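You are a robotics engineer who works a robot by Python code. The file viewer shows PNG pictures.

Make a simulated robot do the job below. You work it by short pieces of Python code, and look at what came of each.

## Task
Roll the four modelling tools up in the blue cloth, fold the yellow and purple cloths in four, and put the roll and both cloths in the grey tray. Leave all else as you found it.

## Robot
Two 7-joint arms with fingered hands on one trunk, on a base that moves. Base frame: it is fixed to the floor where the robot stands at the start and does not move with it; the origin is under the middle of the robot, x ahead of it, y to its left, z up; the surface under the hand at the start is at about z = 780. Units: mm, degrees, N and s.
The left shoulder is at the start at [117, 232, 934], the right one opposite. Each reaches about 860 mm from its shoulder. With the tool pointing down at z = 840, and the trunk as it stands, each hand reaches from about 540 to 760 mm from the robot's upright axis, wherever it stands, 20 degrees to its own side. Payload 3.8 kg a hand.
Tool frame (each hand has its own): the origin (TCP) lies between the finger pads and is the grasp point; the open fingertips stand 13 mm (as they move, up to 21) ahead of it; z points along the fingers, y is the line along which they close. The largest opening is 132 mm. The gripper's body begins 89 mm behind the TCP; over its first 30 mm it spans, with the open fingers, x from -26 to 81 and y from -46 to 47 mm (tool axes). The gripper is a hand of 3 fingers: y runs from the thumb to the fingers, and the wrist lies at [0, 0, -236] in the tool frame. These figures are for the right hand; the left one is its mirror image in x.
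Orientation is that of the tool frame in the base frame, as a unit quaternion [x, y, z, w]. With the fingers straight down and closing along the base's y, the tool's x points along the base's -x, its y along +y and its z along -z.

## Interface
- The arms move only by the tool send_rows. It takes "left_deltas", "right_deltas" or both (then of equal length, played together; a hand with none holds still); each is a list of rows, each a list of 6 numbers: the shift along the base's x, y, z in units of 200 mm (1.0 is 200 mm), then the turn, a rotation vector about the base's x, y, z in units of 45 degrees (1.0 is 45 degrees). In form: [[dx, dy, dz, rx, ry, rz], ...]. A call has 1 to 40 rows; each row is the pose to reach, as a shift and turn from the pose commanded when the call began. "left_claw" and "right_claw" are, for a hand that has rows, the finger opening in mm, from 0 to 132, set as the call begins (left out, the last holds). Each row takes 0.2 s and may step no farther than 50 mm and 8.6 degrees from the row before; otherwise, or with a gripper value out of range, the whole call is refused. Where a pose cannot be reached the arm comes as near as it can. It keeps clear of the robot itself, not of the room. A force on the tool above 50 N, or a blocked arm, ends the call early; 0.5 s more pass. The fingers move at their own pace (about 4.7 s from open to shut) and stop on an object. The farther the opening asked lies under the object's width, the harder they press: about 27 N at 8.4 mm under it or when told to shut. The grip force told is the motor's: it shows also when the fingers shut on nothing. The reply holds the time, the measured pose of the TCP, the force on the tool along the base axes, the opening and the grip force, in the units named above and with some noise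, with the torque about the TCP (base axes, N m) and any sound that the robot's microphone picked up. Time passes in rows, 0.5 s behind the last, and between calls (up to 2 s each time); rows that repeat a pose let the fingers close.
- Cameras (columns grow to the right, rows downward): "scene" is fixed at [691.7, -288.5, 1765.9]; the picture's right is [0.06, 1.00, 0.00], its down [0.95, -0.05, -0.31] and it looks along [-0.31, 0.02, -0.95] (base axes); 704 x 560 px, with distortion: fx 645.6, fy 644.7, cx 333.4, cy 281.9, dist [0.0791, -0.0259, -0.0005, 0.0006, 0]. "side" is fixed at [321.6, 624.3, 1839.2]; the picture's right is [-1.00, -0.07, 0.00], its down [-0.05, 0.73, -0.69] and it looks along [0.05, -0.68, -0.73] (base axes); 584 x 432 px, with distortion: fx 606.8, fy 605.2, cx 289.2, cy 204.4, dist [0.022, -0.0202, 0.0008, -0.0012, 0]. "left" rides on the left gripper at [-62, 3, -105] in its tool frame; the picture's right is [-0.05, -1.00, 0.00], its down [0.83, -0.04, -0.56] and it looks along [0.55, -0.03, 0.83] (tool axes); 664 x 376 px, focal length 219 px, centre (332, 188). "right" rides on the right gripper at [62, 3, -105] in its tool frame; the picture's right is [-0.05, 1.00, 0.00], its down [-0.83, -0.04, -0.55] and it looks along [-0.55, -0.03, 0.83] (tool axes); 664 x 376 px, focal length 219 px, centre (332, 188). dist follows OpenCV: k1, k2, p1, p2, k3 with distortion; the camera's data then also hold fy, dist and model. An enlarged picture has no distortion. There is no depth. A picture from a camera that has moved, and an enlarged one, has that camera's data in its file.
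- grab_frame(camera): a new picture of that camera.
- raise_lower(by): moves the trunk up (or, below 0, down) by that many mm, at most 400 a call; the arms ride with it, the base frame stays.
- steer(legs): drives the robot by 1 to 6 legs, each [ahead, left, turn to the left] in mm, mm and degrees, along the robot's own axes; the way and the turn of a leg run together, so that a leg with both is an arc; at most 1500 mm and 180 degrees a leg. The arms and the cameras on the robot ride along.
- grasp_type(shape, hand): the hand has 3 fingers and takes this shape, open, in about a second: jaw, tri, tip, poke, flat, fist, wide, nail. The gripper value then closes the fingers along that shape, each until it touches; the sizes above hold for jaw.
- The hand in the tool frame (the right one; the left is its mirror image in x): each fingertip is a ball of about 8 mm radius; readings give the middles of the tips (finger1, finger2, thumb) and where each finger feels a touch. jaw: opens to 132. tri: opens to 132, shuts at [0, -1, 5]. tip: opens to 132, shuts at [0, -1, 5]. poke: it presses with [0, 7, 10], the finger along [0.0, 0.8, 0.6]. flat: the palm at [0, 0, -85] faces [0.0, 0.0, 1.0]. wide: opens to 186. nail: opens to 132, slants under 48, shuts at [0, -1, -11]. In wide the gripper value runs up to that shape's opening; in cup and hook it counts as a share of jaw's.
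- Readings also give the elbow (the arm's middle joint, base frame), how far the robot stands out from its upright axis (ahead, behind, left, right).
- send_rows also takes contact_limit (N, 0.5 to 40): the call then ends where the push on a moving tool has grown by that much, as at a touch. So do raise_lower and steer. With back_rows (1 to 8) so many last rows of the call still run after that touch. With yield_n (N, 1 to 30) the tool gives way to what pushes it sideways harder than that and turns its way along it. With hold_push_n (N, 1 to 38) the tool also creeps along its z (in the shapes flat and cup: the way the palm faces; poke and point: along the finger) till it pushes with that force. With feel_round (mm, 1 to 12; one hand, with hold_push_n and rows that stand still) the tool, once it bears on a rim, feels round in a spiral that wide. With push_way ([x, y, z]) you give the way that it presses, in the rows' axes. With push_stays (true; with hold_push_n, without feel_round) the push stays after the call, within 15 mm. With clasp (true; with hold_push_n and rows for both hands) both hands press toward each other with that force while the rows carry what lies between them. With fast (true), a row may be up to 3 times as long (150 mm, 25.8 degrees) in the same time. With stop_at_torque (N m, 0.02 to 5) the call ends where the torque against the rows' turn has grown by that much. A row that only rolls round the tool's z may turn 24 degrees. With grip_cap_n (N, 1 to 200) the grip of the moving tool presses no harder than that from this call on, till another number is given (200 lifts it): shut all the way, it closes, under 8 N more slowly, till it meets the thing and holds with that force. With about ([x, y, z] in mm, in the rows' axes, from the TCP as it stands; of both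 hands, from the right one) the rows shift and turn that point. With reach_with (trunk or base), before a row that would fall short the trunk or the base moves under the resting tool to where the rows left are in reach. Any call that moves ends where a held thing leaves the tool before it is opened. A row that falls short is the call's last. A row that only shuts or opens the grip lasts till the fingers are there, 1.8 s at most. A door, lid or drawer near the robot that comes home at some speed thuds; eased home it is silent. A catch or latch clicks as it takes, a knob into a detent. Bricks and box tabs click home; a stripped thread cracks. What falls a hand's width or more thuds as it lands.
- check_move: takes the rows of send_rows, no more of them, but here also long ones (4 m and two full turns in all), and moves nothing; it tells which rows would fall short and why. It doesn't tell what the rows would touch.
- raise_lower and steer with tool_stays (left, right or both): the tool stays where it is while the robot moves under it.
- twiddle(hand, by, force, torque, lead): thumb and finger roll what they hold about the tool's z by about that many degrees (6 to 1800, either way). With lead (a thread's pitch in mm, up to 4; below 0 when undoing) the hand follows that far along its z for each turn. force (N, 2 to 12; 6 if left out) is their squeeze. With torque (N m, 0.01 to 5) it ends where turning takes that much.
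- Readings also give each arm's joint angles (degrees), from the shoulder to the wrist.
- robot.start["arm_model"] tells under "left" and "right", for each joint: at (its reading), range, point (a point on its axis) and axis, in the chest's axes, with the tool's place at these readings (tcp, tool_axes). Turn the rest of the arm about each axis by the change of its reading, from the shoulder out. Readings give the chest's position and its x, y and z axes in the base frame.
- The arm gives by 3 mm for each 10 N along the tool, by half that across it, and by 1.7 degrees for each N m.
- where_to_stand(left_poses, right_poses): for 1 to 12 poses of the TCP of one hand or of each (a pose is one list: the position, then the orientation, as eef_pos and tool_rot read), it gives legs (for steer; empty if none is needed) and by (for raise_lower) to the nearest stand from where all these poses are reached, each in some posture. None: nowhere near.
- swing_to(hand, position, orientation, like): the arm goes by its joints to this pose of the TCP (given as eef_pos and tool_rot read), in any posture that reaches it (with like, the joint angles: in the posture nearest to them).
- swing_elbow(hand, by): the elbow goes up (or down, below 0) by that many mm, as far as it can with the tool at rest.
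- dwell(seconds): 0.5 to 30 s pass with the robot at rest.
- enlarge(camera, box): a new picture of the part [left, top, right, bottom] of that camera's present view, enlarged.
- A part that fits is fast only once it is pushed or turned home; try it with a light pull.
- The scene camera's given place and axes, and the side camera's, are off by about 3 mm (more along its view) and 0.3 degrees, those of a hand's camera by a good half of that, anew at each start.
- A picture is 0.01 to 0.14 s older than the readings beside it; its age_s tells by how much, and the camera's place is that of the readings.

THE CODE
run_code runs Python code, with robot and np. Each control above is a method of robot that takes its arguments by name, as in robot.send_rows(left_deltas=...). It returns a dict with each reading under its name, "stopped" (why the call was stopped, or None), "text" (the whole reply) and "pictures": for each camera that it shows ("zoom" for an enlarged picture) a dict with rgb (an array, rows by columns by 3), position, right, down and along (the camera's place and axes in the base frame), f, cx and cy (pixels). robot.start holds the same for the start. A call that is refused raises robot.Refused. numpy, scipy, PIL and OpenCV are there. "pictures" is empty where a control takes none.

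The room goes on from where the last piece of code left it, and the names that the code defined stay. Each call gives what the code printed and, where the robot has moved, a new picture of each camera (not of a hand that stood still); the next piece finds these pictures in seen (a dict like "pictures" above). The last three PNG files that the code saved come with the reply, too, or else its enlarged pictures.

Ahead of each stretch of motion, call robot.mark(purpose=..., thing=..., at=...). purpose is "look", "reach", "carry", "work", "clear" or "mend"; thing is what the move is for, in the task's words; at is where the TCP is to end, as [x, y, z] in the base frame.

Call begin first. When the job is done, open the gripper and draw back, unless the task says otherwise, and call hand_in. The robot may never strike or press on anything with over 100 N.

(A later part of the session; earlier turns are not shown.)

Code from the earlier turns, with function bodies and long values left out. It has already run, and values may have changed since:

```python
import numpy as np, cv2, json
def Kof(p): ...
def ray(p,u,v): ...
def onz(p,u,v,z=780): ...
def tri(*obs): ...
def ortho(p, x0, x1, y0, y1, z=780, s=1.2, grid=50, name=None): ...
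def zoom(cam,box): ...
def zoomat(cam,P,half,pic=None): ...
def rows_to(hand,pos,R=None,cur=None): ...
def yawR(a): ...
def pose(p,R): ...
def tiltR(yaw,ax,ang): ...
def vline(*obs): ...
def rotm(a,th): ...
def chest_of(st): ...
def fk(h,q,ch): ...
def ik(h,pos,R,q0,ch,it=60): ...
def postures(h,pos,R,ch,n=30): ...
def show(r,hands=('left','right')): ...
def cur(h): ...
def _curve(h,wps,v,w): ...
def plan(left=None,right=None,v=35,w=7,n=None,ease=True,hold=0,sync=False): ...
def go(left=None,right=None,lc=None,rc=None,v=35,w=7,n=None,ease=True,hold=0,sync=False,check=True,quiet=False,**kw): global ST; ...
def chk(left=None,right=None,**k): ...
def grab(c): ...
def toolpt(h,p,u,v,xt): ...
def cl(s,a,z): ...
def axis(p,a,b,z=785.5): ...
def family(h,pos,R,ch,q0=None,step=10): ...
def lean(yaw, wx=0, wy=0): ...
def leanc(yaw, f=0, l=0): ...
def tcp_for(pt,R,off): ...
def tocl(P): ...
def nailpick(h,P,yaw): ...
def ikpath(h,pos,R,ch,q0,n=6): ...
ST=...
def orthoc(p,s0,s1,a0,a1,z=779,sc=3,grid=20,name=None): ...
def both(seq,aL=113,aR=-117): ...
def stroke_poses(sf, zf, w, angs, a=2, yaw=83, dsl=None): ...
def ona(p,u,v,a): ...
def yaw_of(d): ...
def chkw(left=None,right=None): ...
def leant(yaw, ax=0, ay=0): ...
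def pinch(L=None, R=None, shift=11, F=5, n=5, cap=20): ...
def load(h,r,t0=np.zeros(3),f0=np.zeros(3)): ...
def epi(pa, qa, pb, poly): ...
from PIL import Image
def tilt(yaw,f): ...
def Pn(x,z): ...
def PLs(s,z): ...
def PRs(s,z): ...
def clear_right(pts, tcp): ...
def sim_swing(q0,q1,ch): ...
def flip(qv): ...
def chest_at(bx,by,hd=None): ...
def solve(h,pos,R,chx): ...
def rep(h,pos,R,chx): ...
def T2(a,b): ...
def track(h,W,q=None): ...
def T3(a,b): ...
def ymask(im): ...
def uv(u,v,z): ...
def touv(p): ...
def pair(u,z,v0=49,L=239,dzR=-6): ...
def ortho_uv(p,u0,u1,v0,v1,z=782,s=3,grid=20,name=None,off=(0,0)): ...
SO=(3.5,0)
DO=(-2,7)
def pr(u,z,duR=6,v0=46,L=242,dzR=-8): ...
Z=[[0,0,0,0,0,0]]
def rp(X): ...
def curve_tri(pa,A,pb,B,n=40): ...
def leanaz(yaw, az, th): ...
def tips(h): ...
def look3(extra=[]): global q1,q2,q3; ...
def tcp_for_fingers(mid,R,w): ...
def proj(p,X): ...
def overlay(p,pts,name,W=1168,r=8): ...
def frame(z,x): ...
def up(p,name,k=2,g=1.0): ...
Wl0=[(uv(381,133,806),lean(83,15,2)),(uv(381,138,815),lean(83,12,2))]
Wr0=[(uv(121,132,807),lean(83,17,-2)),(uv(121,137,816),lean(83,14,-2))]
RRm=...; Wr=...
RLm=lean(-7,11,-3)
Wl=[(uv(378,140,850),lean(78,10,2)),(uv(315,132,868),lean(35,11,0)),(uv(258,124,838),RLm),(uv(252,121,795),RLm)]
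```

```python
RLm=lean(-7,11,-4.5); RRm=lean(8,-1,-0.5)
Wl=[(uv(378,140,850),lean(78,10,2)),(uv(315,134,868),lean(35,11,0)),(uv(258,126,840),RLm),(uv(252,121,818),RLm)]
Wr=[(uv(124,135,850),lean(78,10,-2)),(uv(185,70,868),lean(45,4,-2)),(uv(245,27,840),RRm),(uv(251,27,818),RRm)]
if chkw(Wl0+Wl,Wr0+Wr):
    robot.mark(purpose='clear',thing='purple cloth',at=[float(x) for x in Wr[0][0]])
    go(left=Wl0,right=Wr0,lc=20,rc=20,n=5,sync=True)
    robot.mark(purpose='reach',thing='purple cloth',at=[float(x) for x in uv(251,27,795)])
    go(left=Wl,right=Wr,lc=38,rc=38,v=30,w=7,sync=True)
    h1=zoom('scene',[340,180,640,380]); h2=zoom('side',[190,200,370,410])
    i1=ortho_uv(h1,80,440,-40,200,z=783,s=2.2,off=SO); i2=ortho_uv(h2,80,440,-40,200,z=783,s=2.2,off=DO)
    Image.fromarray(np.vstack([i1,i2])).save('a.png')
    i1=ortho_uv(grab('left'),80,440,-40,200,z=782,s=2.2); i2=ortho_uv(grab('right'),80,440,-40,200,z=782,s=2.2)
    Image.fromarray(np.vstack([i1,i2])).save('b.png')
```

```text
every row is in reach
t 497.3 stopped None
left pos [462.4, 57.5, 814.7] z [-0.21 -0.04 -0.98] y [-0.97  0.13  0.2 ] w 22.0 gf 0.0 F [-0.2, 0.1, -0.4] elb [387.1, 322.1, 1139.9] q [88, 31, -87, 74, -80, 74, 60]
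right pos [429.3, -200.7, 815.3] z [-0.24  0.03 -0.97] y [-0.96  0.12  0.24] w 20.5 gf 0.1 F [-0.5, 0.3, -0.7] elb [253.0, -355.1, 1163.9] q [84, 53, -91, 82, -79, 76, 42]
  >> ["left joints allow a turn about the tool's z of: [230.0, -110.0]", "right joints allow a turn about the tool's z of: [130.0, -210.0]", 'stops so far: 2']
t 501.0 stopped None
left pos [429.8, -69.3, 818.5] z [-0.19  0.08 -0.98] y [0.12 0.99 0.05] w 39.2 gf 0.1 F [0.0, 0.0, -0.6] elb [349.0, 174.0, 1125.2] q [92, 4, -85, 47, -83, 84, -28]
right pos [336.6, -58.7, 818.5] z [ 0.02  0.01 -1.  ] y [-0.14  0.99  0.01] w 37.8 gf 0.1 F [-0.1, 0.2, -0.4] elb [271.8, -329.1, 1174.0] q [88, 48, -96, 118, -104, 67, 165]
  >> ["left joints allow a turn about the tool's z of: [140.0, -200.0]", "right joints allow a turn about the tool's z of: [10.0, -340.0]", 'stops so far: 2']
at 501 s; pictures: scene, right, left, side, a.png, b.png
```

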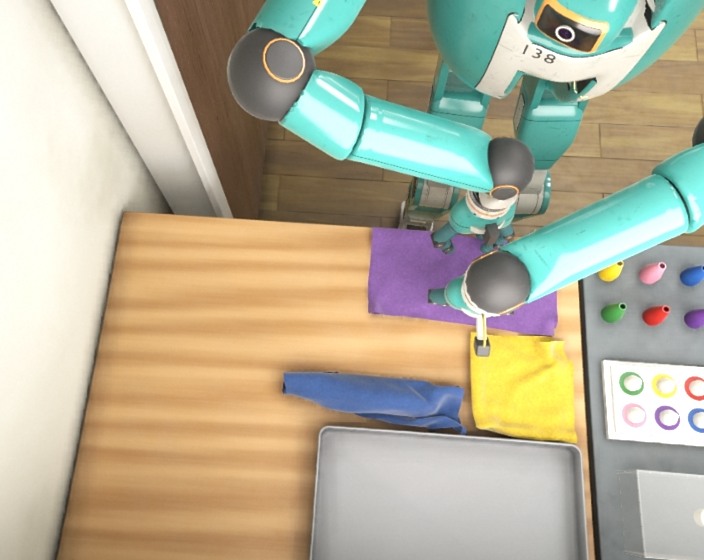

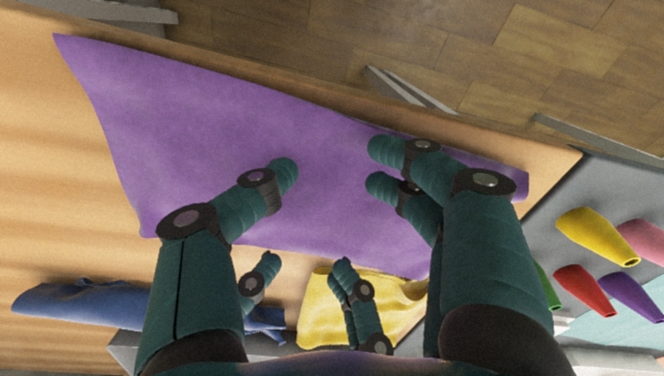

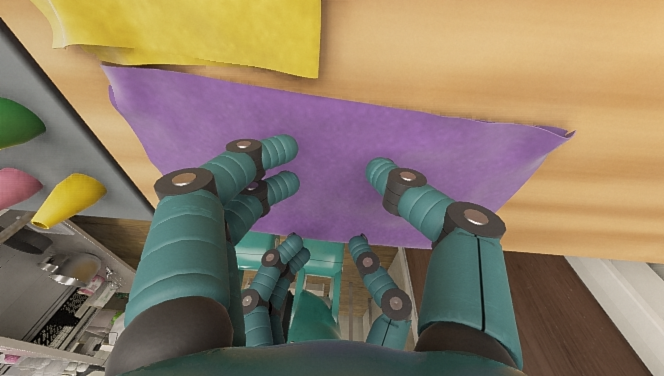

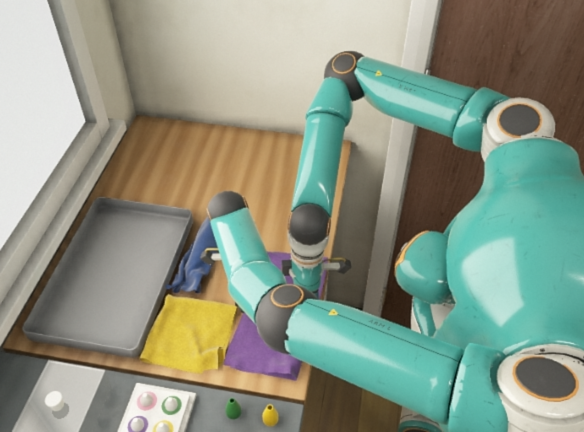

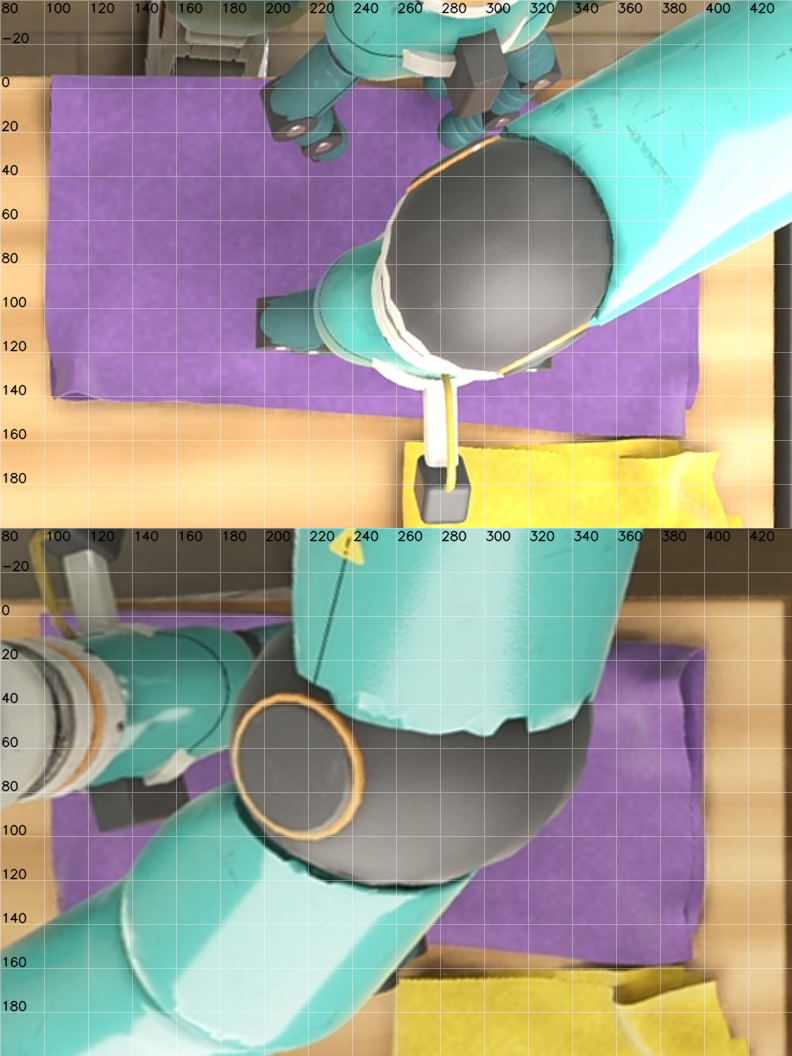

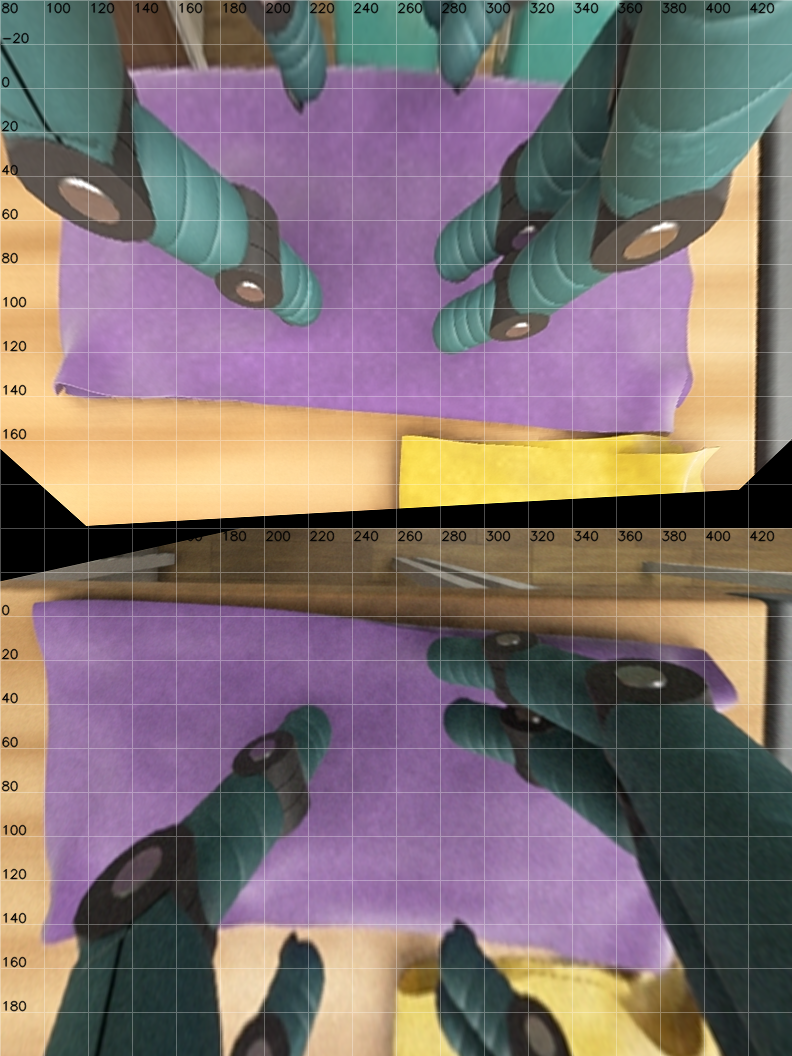

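```python
r=go(left=[(uv(249,124,798),RLm)],right=[(uv(251.5,31,798),RRm)],n=3,ease=False)
r=robot.send_rows(left_deltas=Z*4,right_deltas=Z*4,hold_push_n=6); ST.update(r); show(r)
for k in ('left_touch','left_torque','right_touch','right_torque'): print(k,r.get(k))
for h in('left','right'): print(h,np.round(tips(h),1).tolist())
```

```text
t 502.0 stopped None
left pos [432.6, -72.3, 798.0] z [-0.19  0.08 -0.98] y [0.12 0.99 0.05] w 39.2 gf 0.0 F [-0.3, -0.1, -0.3] elb [339.8, 162.1, 1111.9] q [91, 1, -85, 41, -83, 82, -31]
right pos [340.9, -58.0, 797.2] z [ 0.02  0.   -1.  ] y [-0.13  0.99  0.  ] w 37.8 gf 0.1 F [-0.5, 0.1, -0.3] elb [274.0, -323.1, 1159.8] q [86, 46, -97, 115, -106, 66, 165]
  >> ["left joints allow a turn about the tool's z of: [140.0, -200.0]", "right joints allow a turn about the tool's z of: [10.0, -340.0]", 'stops so far: 2']
t 503.3 stopped None
left pos [431.8, -72.6, 793.9] z [-0.19  0.07 -0.98] y [0.12 0.99 0.05] w 38.9 gf 5.3 F [1.7, -0.3, 10.7] elb [338.9, 162.1, 1110.0] q [90, 0, -86, 41, -84, 82, -31]
right pos [340.4, -57.4, 794.7] z [ 0.02  0.   -1.  ] y [-0.13  0.99  0.  ] w 38.5 gf 0.1 F [0.0, -0.6, 8.3] elb [273.9, -322.0, 1157.0] q [86, 46, -97, 115, -107, 66, 165]
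left_touch [None, None, [-5.1, -30.5, 13.7]]
left_torque [-0.05, -0.1, 0.0]
right_touch None
right_torque [-0.1, -0.01, -0.01]
left [[445.4, -45.6, 787.8], [423.0, -44.2, 792.5], [427.4, -100.4, 789.2]]
right [[324.4, -32.5, 789.3], [348.6, -29.2, 790.0], [345.2, -85.7, 790.5]]
at 503 s; pictures: scene, right, left, side
```

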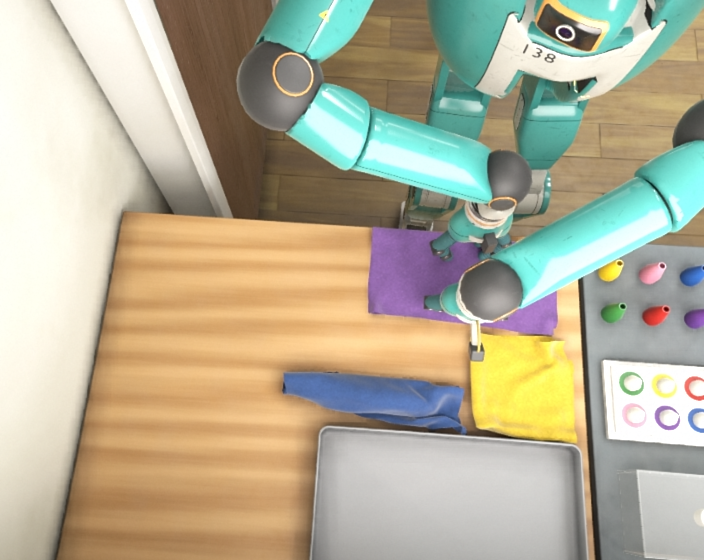

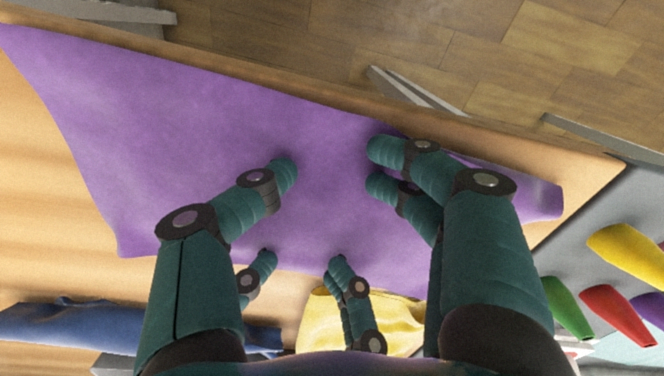

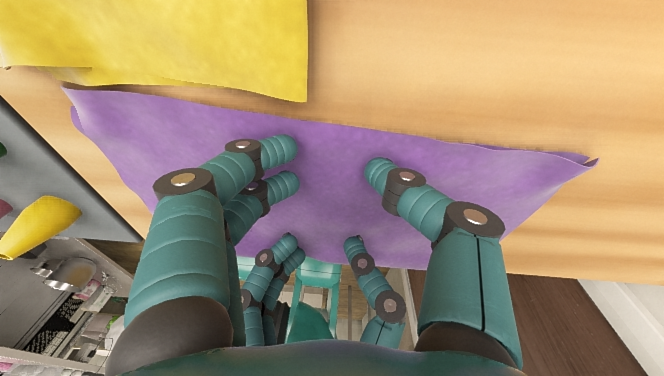

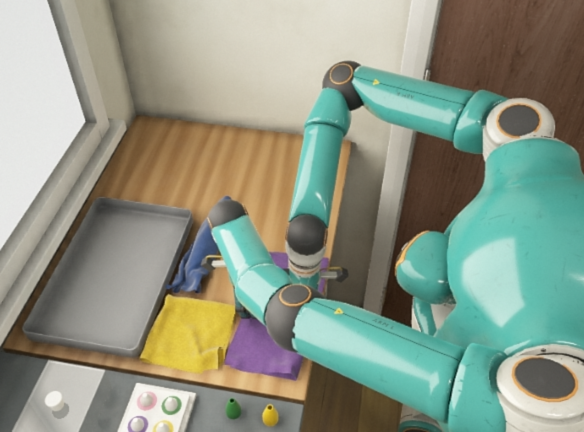

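```python
robot.mark(purpose='work',thing='purple cloth',at=[float(x) for x in cur('left')[0]])
r=robot.send_rows(left_deltas=Z*9,right_deltas=Z*9,left_claw=0,right_claw=0,hold_push_n=6,grip_cap_n=20); ST.update(r); show(r)
for k in ('left_fingertips','right_fingertips'): print(k,r.get(k))
za=zoom('right',[150,30,560,310]);zb=zoom('left',[100,60,560,310])
Image.fromarray(np.hstack([za['rgb'],zb['rgb']])).save('b.png')
h1=zoom('scene',[340,180,640,380]); h2=zoom('side',[190,200,370,410])
i1=ortho_uv(h1,80,440,-40,200,z=783,s=2.2,off=SO); i2=ortho_uv(h2,80,440,-40,200,z=783,s=2.2,off=DO)
Image.fromarray(np.vstack([i1,i2])).save('a.png')
print(touv(cur('left')[0]),touv(cur('right')[0]))
```

```text
t 507.8 stopped None
left pos [430.8, -71.7, 793.3] z [-0.19  0.08 -0.98] y [0.13 0.99 0.06] w 0.4 gf 20.4 F [-2.7, 0.9, 4.2] elb [339.2, 160.9, 1110.1] q [90, 0, -86, 42, -84, 82, -32]
right pos [341.9, -57.6, 795.2] z [ 0.02  0.01 -1.  ] y [-0.14  0.99  0.  ] w 0.0 gf 20.1 F [1.2, 0.5, 5.0] elb [274.0, -323.0, 1157.1] q [86, 46, -96, 115, -107, 66, 165]
left_fingertips [[-11.4, 4.9, 3.5], [12.0, 2.7, 2.1], [-0.1, -1.9, 0.7]]
right_fingertips [[12.0, 2.7, 5.5], [-11.6, 3.0, 6.1], [0.4, -9.9, 4.9]]
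[249.113  122.0127] [252.1655  32.0896]
at 508 s; pictures: scene, right, left, side, b.png, a.png
```

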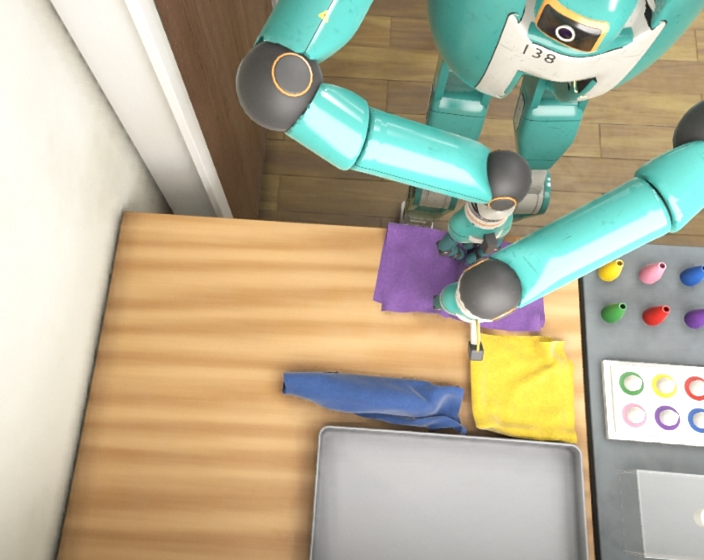

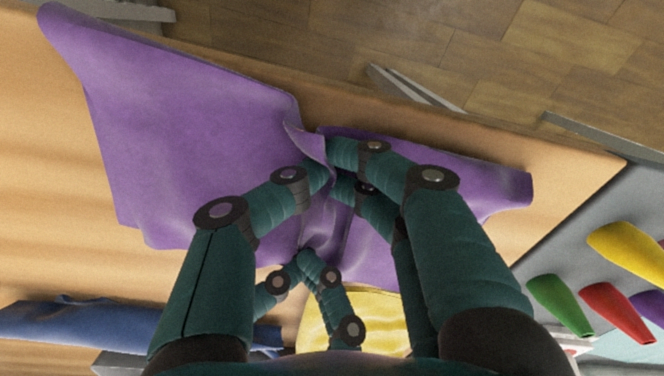

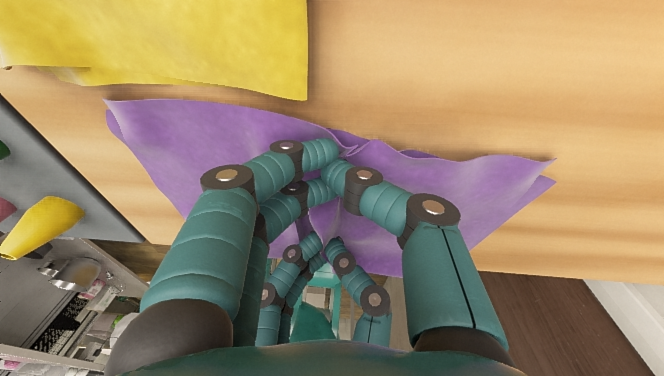

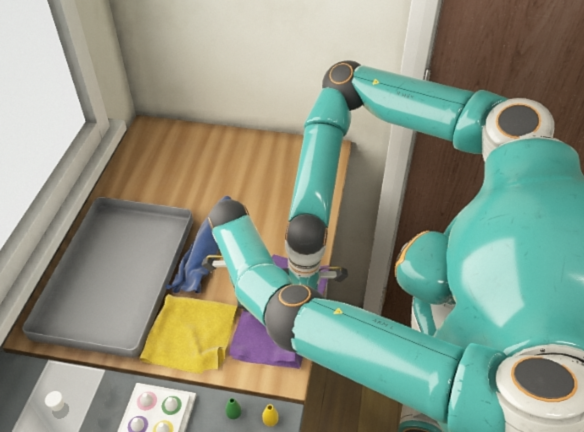

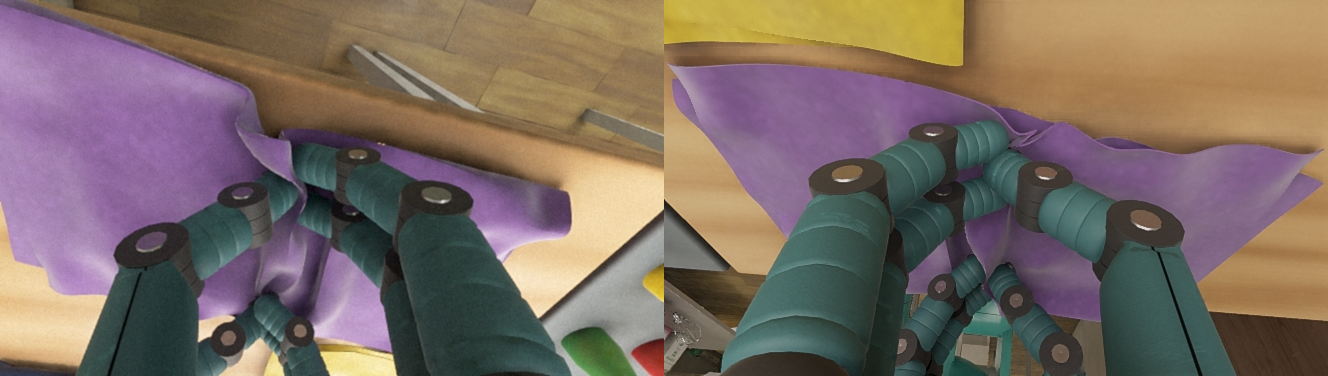

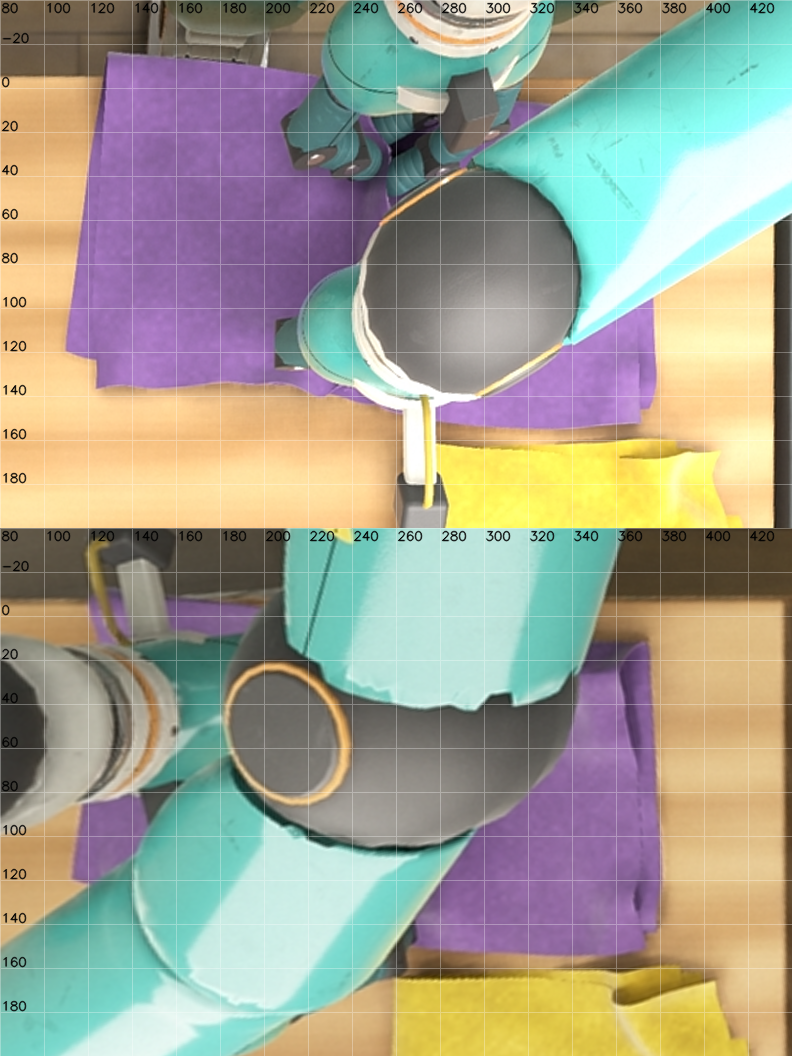

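```python
zb=zoom('left',[270,110,440,230]); za=zoom('right',[250,180,390,300])
up(zb,'a.png',2,0.8); up(za,'b.png',2,0.6)
```

```text
at 508 s; pictures: a.png, b.png
```

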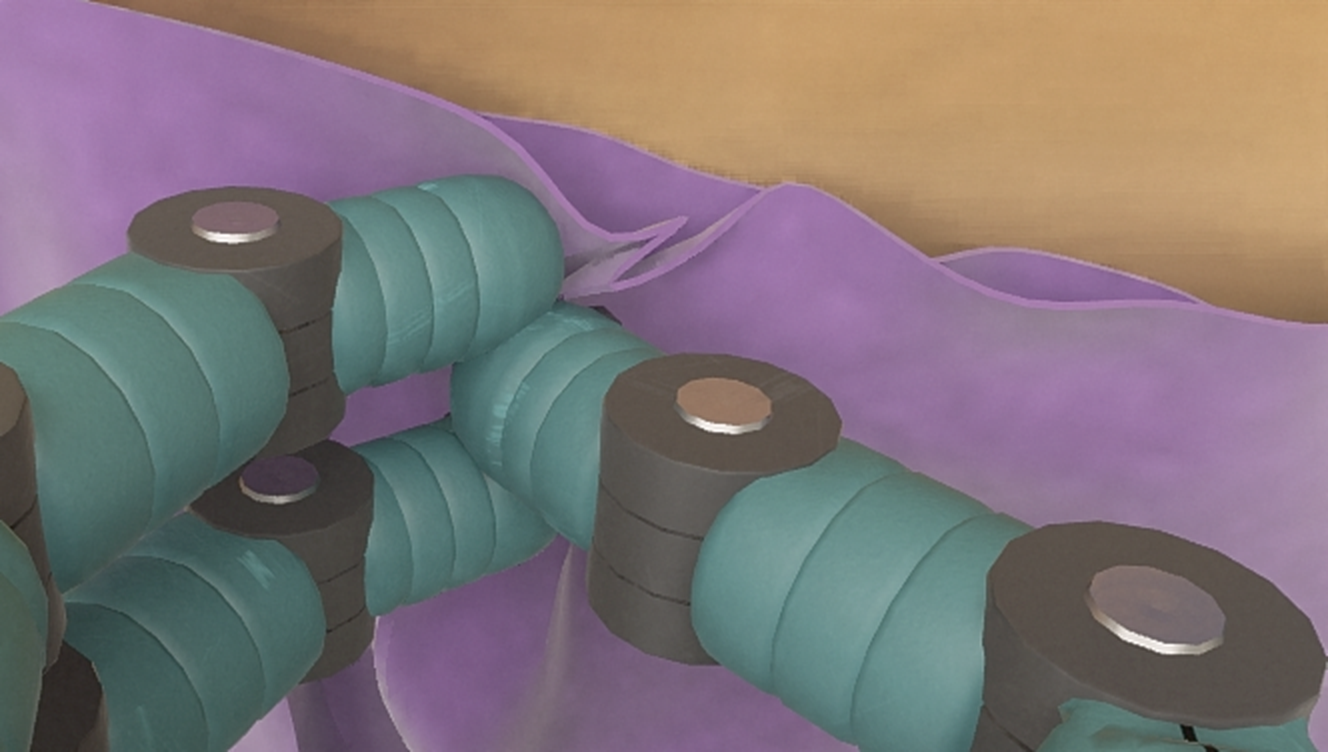

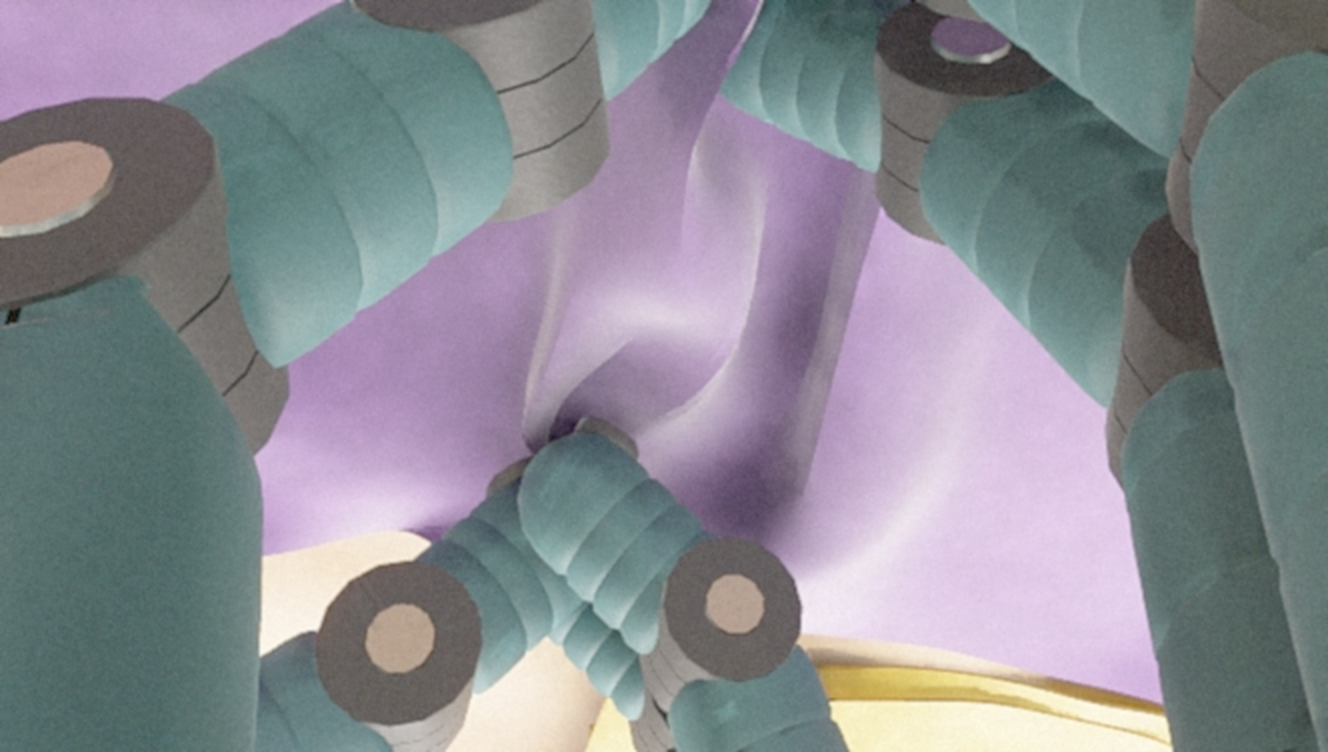

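```python
pL,RL_=cur('left'); pR,RR_=cur('right')
robot.mark(purpose='mend',thing='purple cloth',at=[float(x) for x in pL+[0,0,30]])
go(left=[(pL+[2,0,25],RL_),(pL+[5,0,58],RL_)],right=[(pR+[0,0,15],RR_),(pR+[2,0,48],RR_)],lc=40,n=7,sync=True)
zb=zoom('left',[180,50,500,280]); za=zoom('right',[190,130,470,330])
up(zb,'a.png',2,0.8); up(za,'b.png',2,0.6)
h1=zoom('scene',[340,180,640,380]); h2=zoom('side',[190,200,370,410])
i1=ortho_uv(h1,80,440,-40,200,z=783,s=2.2,off=SO); i2=ortho_uv(h2,80,440,-40,200,z=783,s=2.2,off=DO)
Image.fromarray(np.vstack([i1,i2])).save('c.png')
```

```text
t 509.7 stopped None
left pos [436.6, -72.2, 849.8] z [-0.19  0.08 -0.98] y [0.13 0.99 0.05] w 40.3 gf 0.1 F [-0.2, 0.0, -0.4] elb [352.1, 171.9, 1143.1] q [95, 5, -83, 48, -81, 86, -29]
right pos [343.3, -58.4, 840.1] z [ 0.02  0.   -1.  ] y [-0.14  0.99  0.  ] w 0.0 gf 19.9 F [-0.2, 0.0, -0.4] elb [271.0, -330.0, 1183.7] q [90, 49, -93, 118, -101, 69, 164]
  >> ["left joints allow a turn about the tool's z of: [140.0, -200.0]", "right joints allow a turn about the tool's z of: [10.0, -340.0]", 'stops so far: 2']
at 510 s; pictures: scene, right, left, side, a.png, b.png, c.png
```

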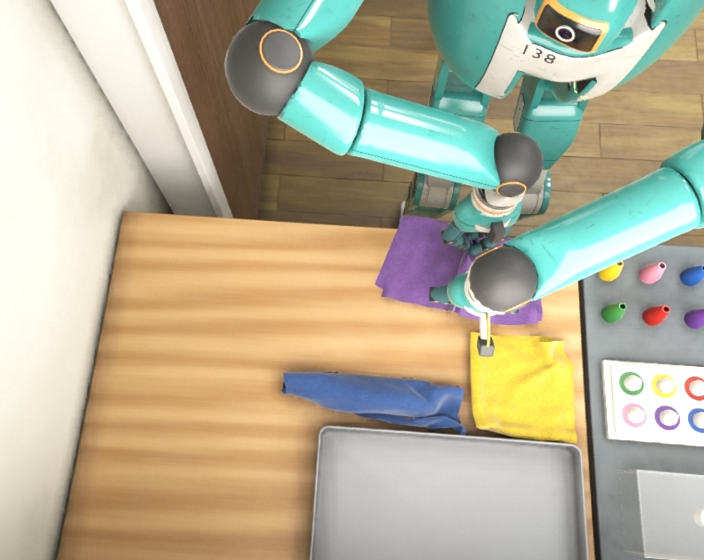

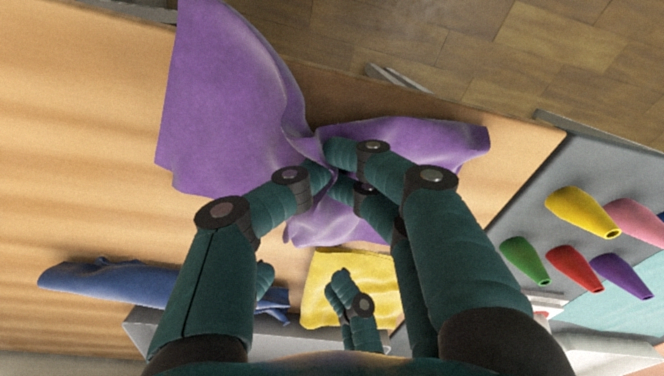

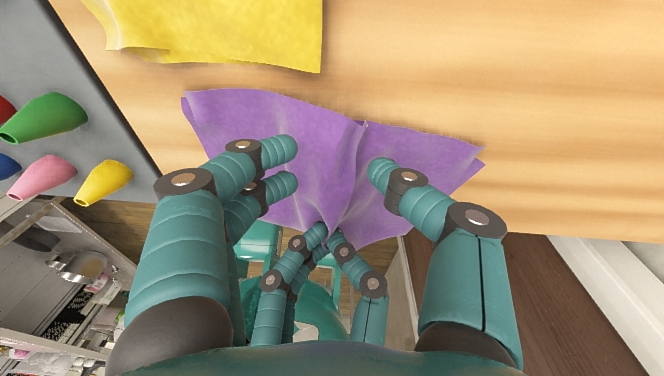

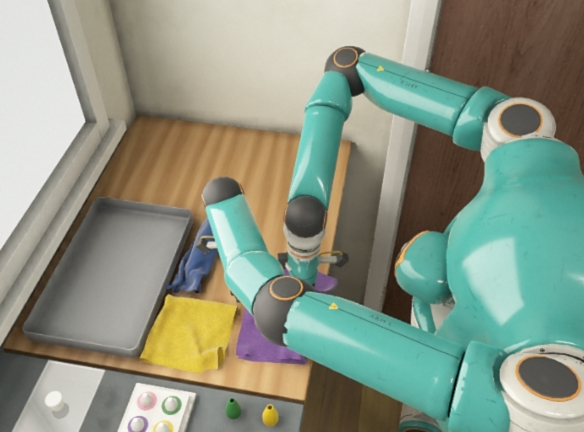

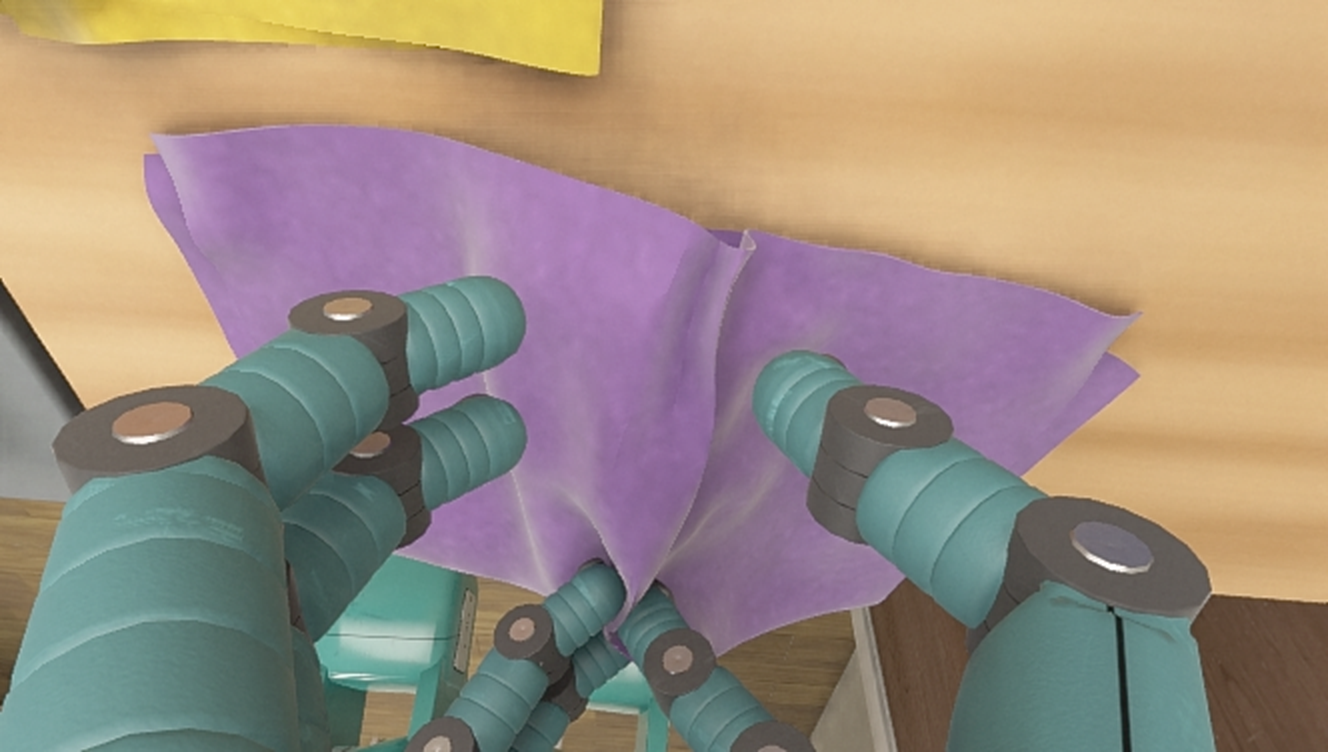

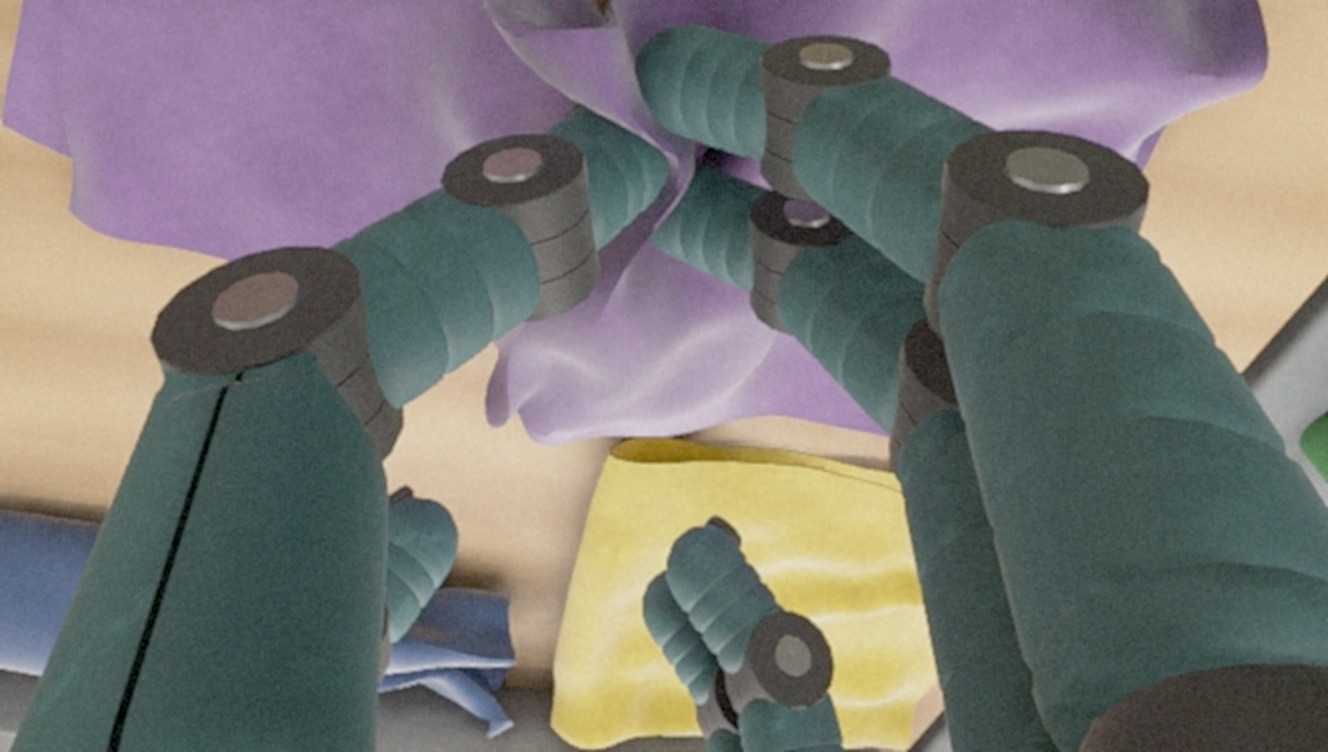

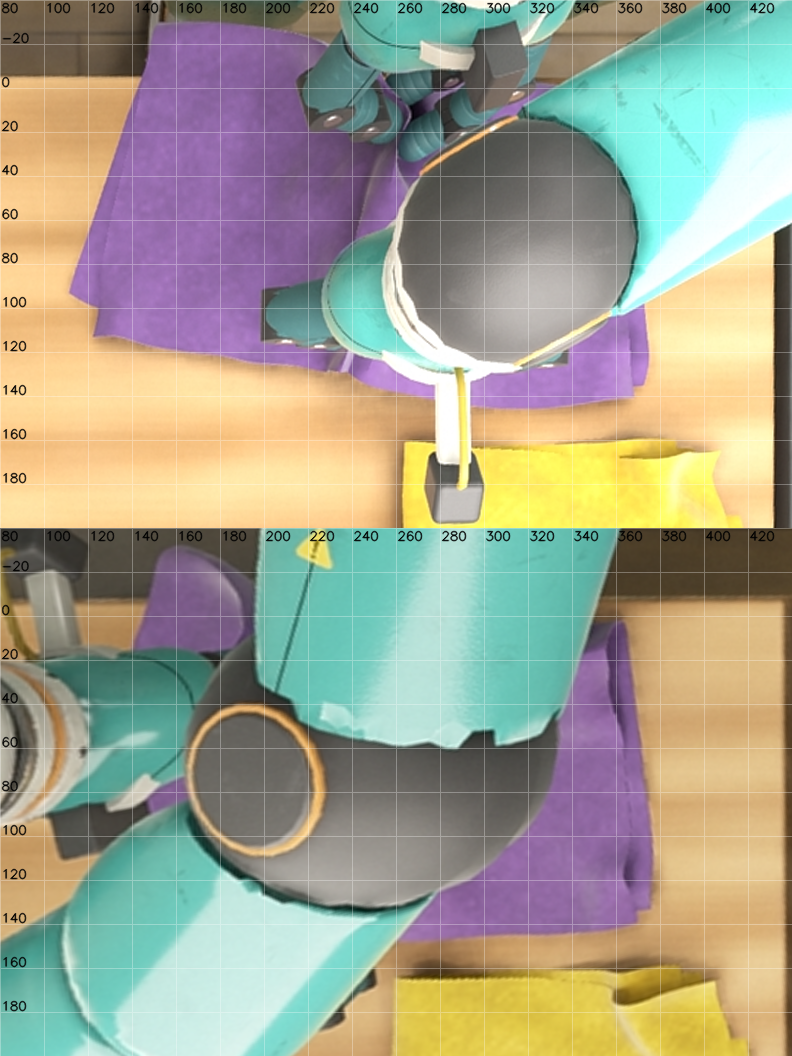

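```python
RLm=lean(-13,8,-4); pR,RR_=cur('right')
RRm2=lean(8,-3.5,-0.5)
go(left=[(uv(245,114,822),RLm),(uv(244,112,798),RLm)],right=[(pR+[-1,0,-5],RRm2),(pR+[-2,0,-10],RRm2)],v=14,sync=True)
r=robot.send_rows(left_deltas=Z*3,hold_push_n=5); ST.update(r); show(r,['left'])
for k in ('left_touch','left_torque'): print(k,r.get(k))
zb=zoom('left',[200,70,480,260]); za=zoom('right',[220,160,440,330])
up(zb,'a.png',2,0.8); up(za,'b.png',2,0.6)
```

```text
t 511.0 stopped None
left pos [420.1, -74.7, 797.7] z [-0.14  0.07 -0.99] y [0.22 0.97 0.04] w 40.3 gf 0.0 F [-0.2, 0.0, -0.4] elb [348.1, 175.3, 1116.0] q [91, 3, -87, 51, -86, 80, -30]
right pos [341.3, -58.2, 829.5] z [ 0.06  0.01 -1.  ] y [-0.14  0.99 -0.  ] w 0.0 gf 20.0 F [-0.2, 0.2, -0.3] elb [269.9, -331.1, 1177.2] q [89, 49, -94, 120, -107, 69, 167]
  >> ["left joints allow a turn about the tool's z of: [140.0, -200.0]", "right joints allow a turn about the tool's z of: [10.0, -350.0]", 'stops so far: 2']
t 512.1 stopped None
left pos [419.5, -75.6, 793.5] z [-0.14  0.07 -0.99] y [0.22 0.97 0.04] w 40.7 gf 0.0 F [-0.3, 0.5, 6.7] elb [346.1, 173.1, 1114.0] q [90, 3, -87, 50, -86, 80, -30]
left_touch [None, None, [-4.2, -32.2, 14.1]]
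left_torque [0.11, -0.12, 0.0]
at 512 s; pictures: scene, right, left, side, a.png, b.png
```

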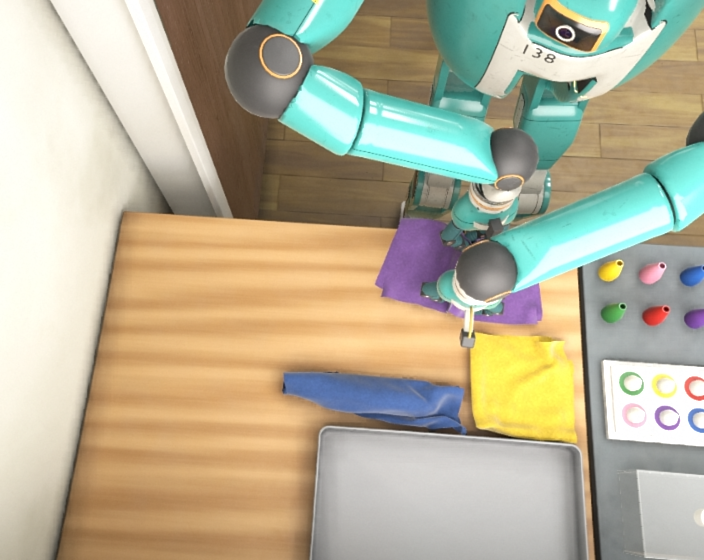

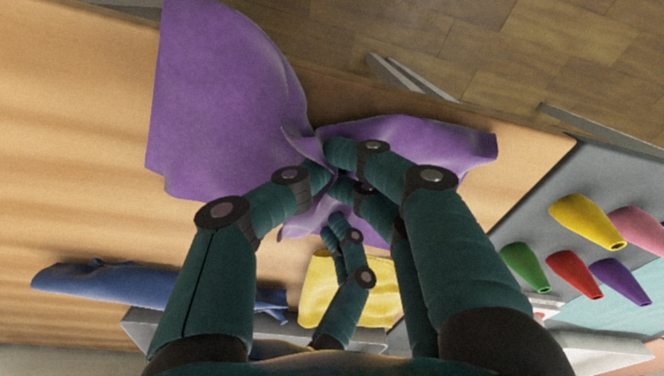

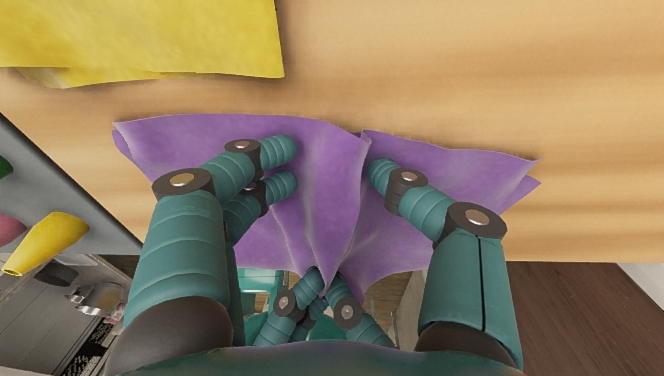

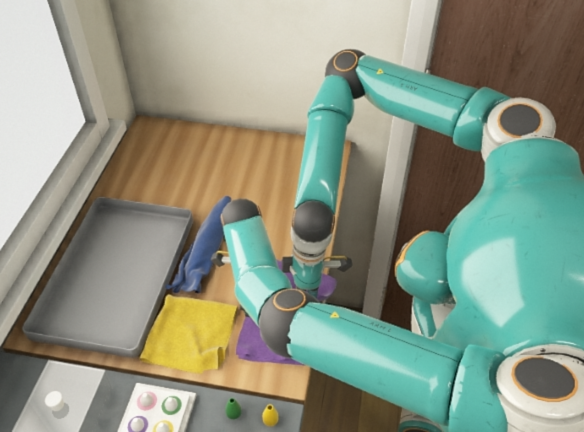

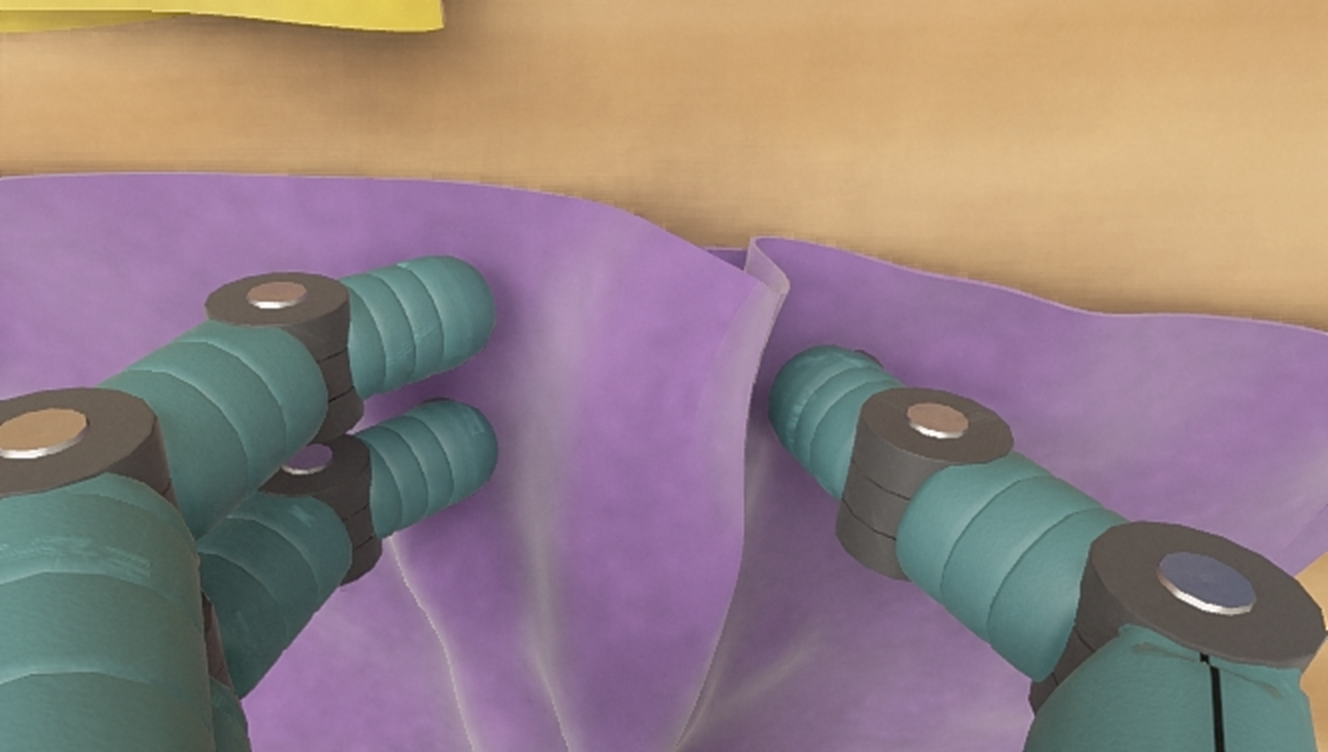

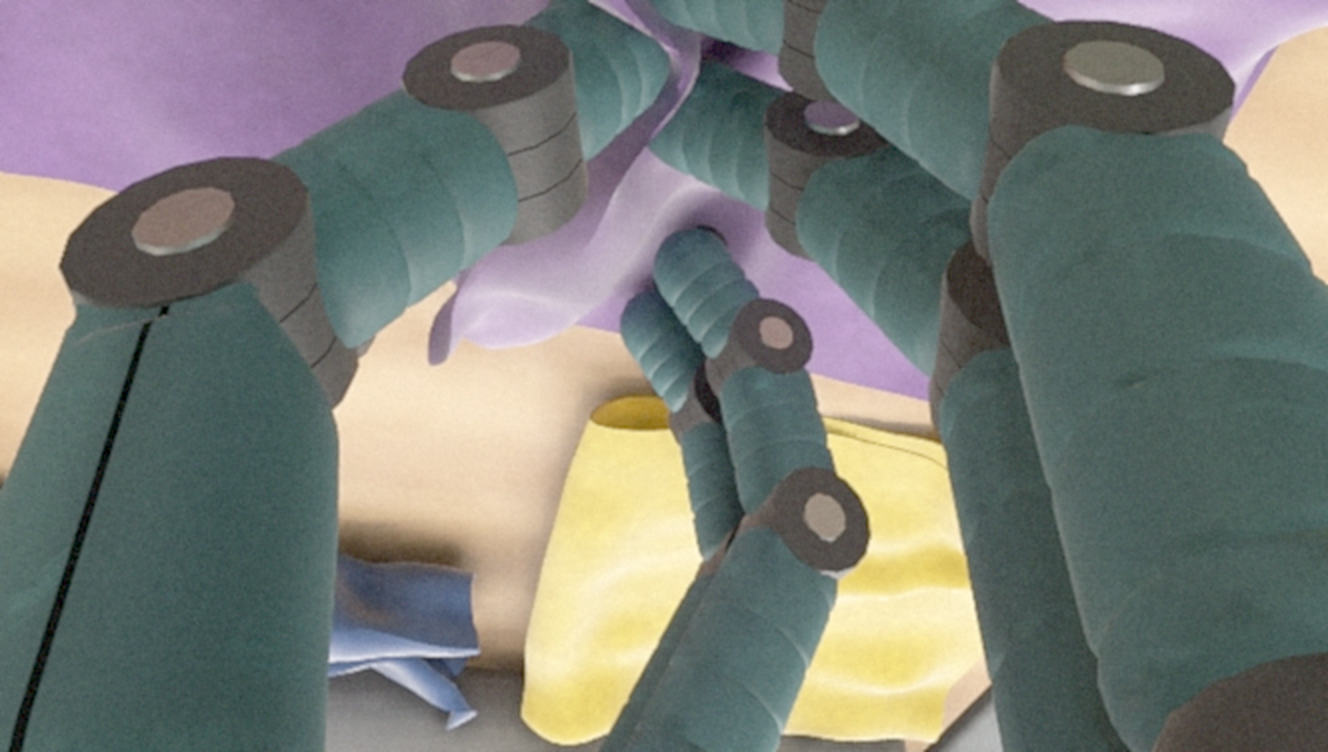

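```python
r=robot.send_rows(left_deltas=Z*9,left_claw=0,hold_push_n=6,grip_cap_n=20); ST.update(r); show(r)
for k in ('left_fingertips','right_fingertips'): print(k,r.get(k))
zb=zoom('left',[200,70,480,260]); up(zb,'a.png',2,0.8)
h1=zoom('scene',[340,180,640,380]); h2=zoom('side',[190,200,370,410])
i1=ortho_uv(h1,80,440,-40,200,z=783,s=2.2,off=SO); i2=ortho_uv(h2,80,440,-40,200,z=783,s=2.2,off=DO)
Image.fromarray(np.vstack([i1,i2])).save('c.png')
```

```text
t 516.5 stopped None
left pos [419.0, -74.8, 793.7] z [-0.14  0.07 -0.99] y [0.22 0.97 0.04] w 0.0 gf 19.9 F [-0.9, 1.1, 6.5] elb [346.9, 174.2, 1114.1] q [90, 3, -87, 51, -86, 80, -30]
right pos [341.1, -58.0, 829.6] z [ 0.06  0.01 -1.  ] y [-0.14  0.99 -0.  ] w 0.0 gf 19.6 F [0.7, -0.2, -0.7] elb [269.9, -331.1, 1177.2] q [89, 49, -94, 120, -107, 69, 167]
left_fingertips [[-12.4, 8.7, 4.6], [11.5, 5.1, 6.5], [-0.7, -7.7, 3.5]]
right_fingertips [[12.0, 2.7, 5.5], [-12.4, 1.9, 6.3], [0.5, -8.8, 4.3]]
at 517 s; pictures: scene, left, side, a.png, c.png
```

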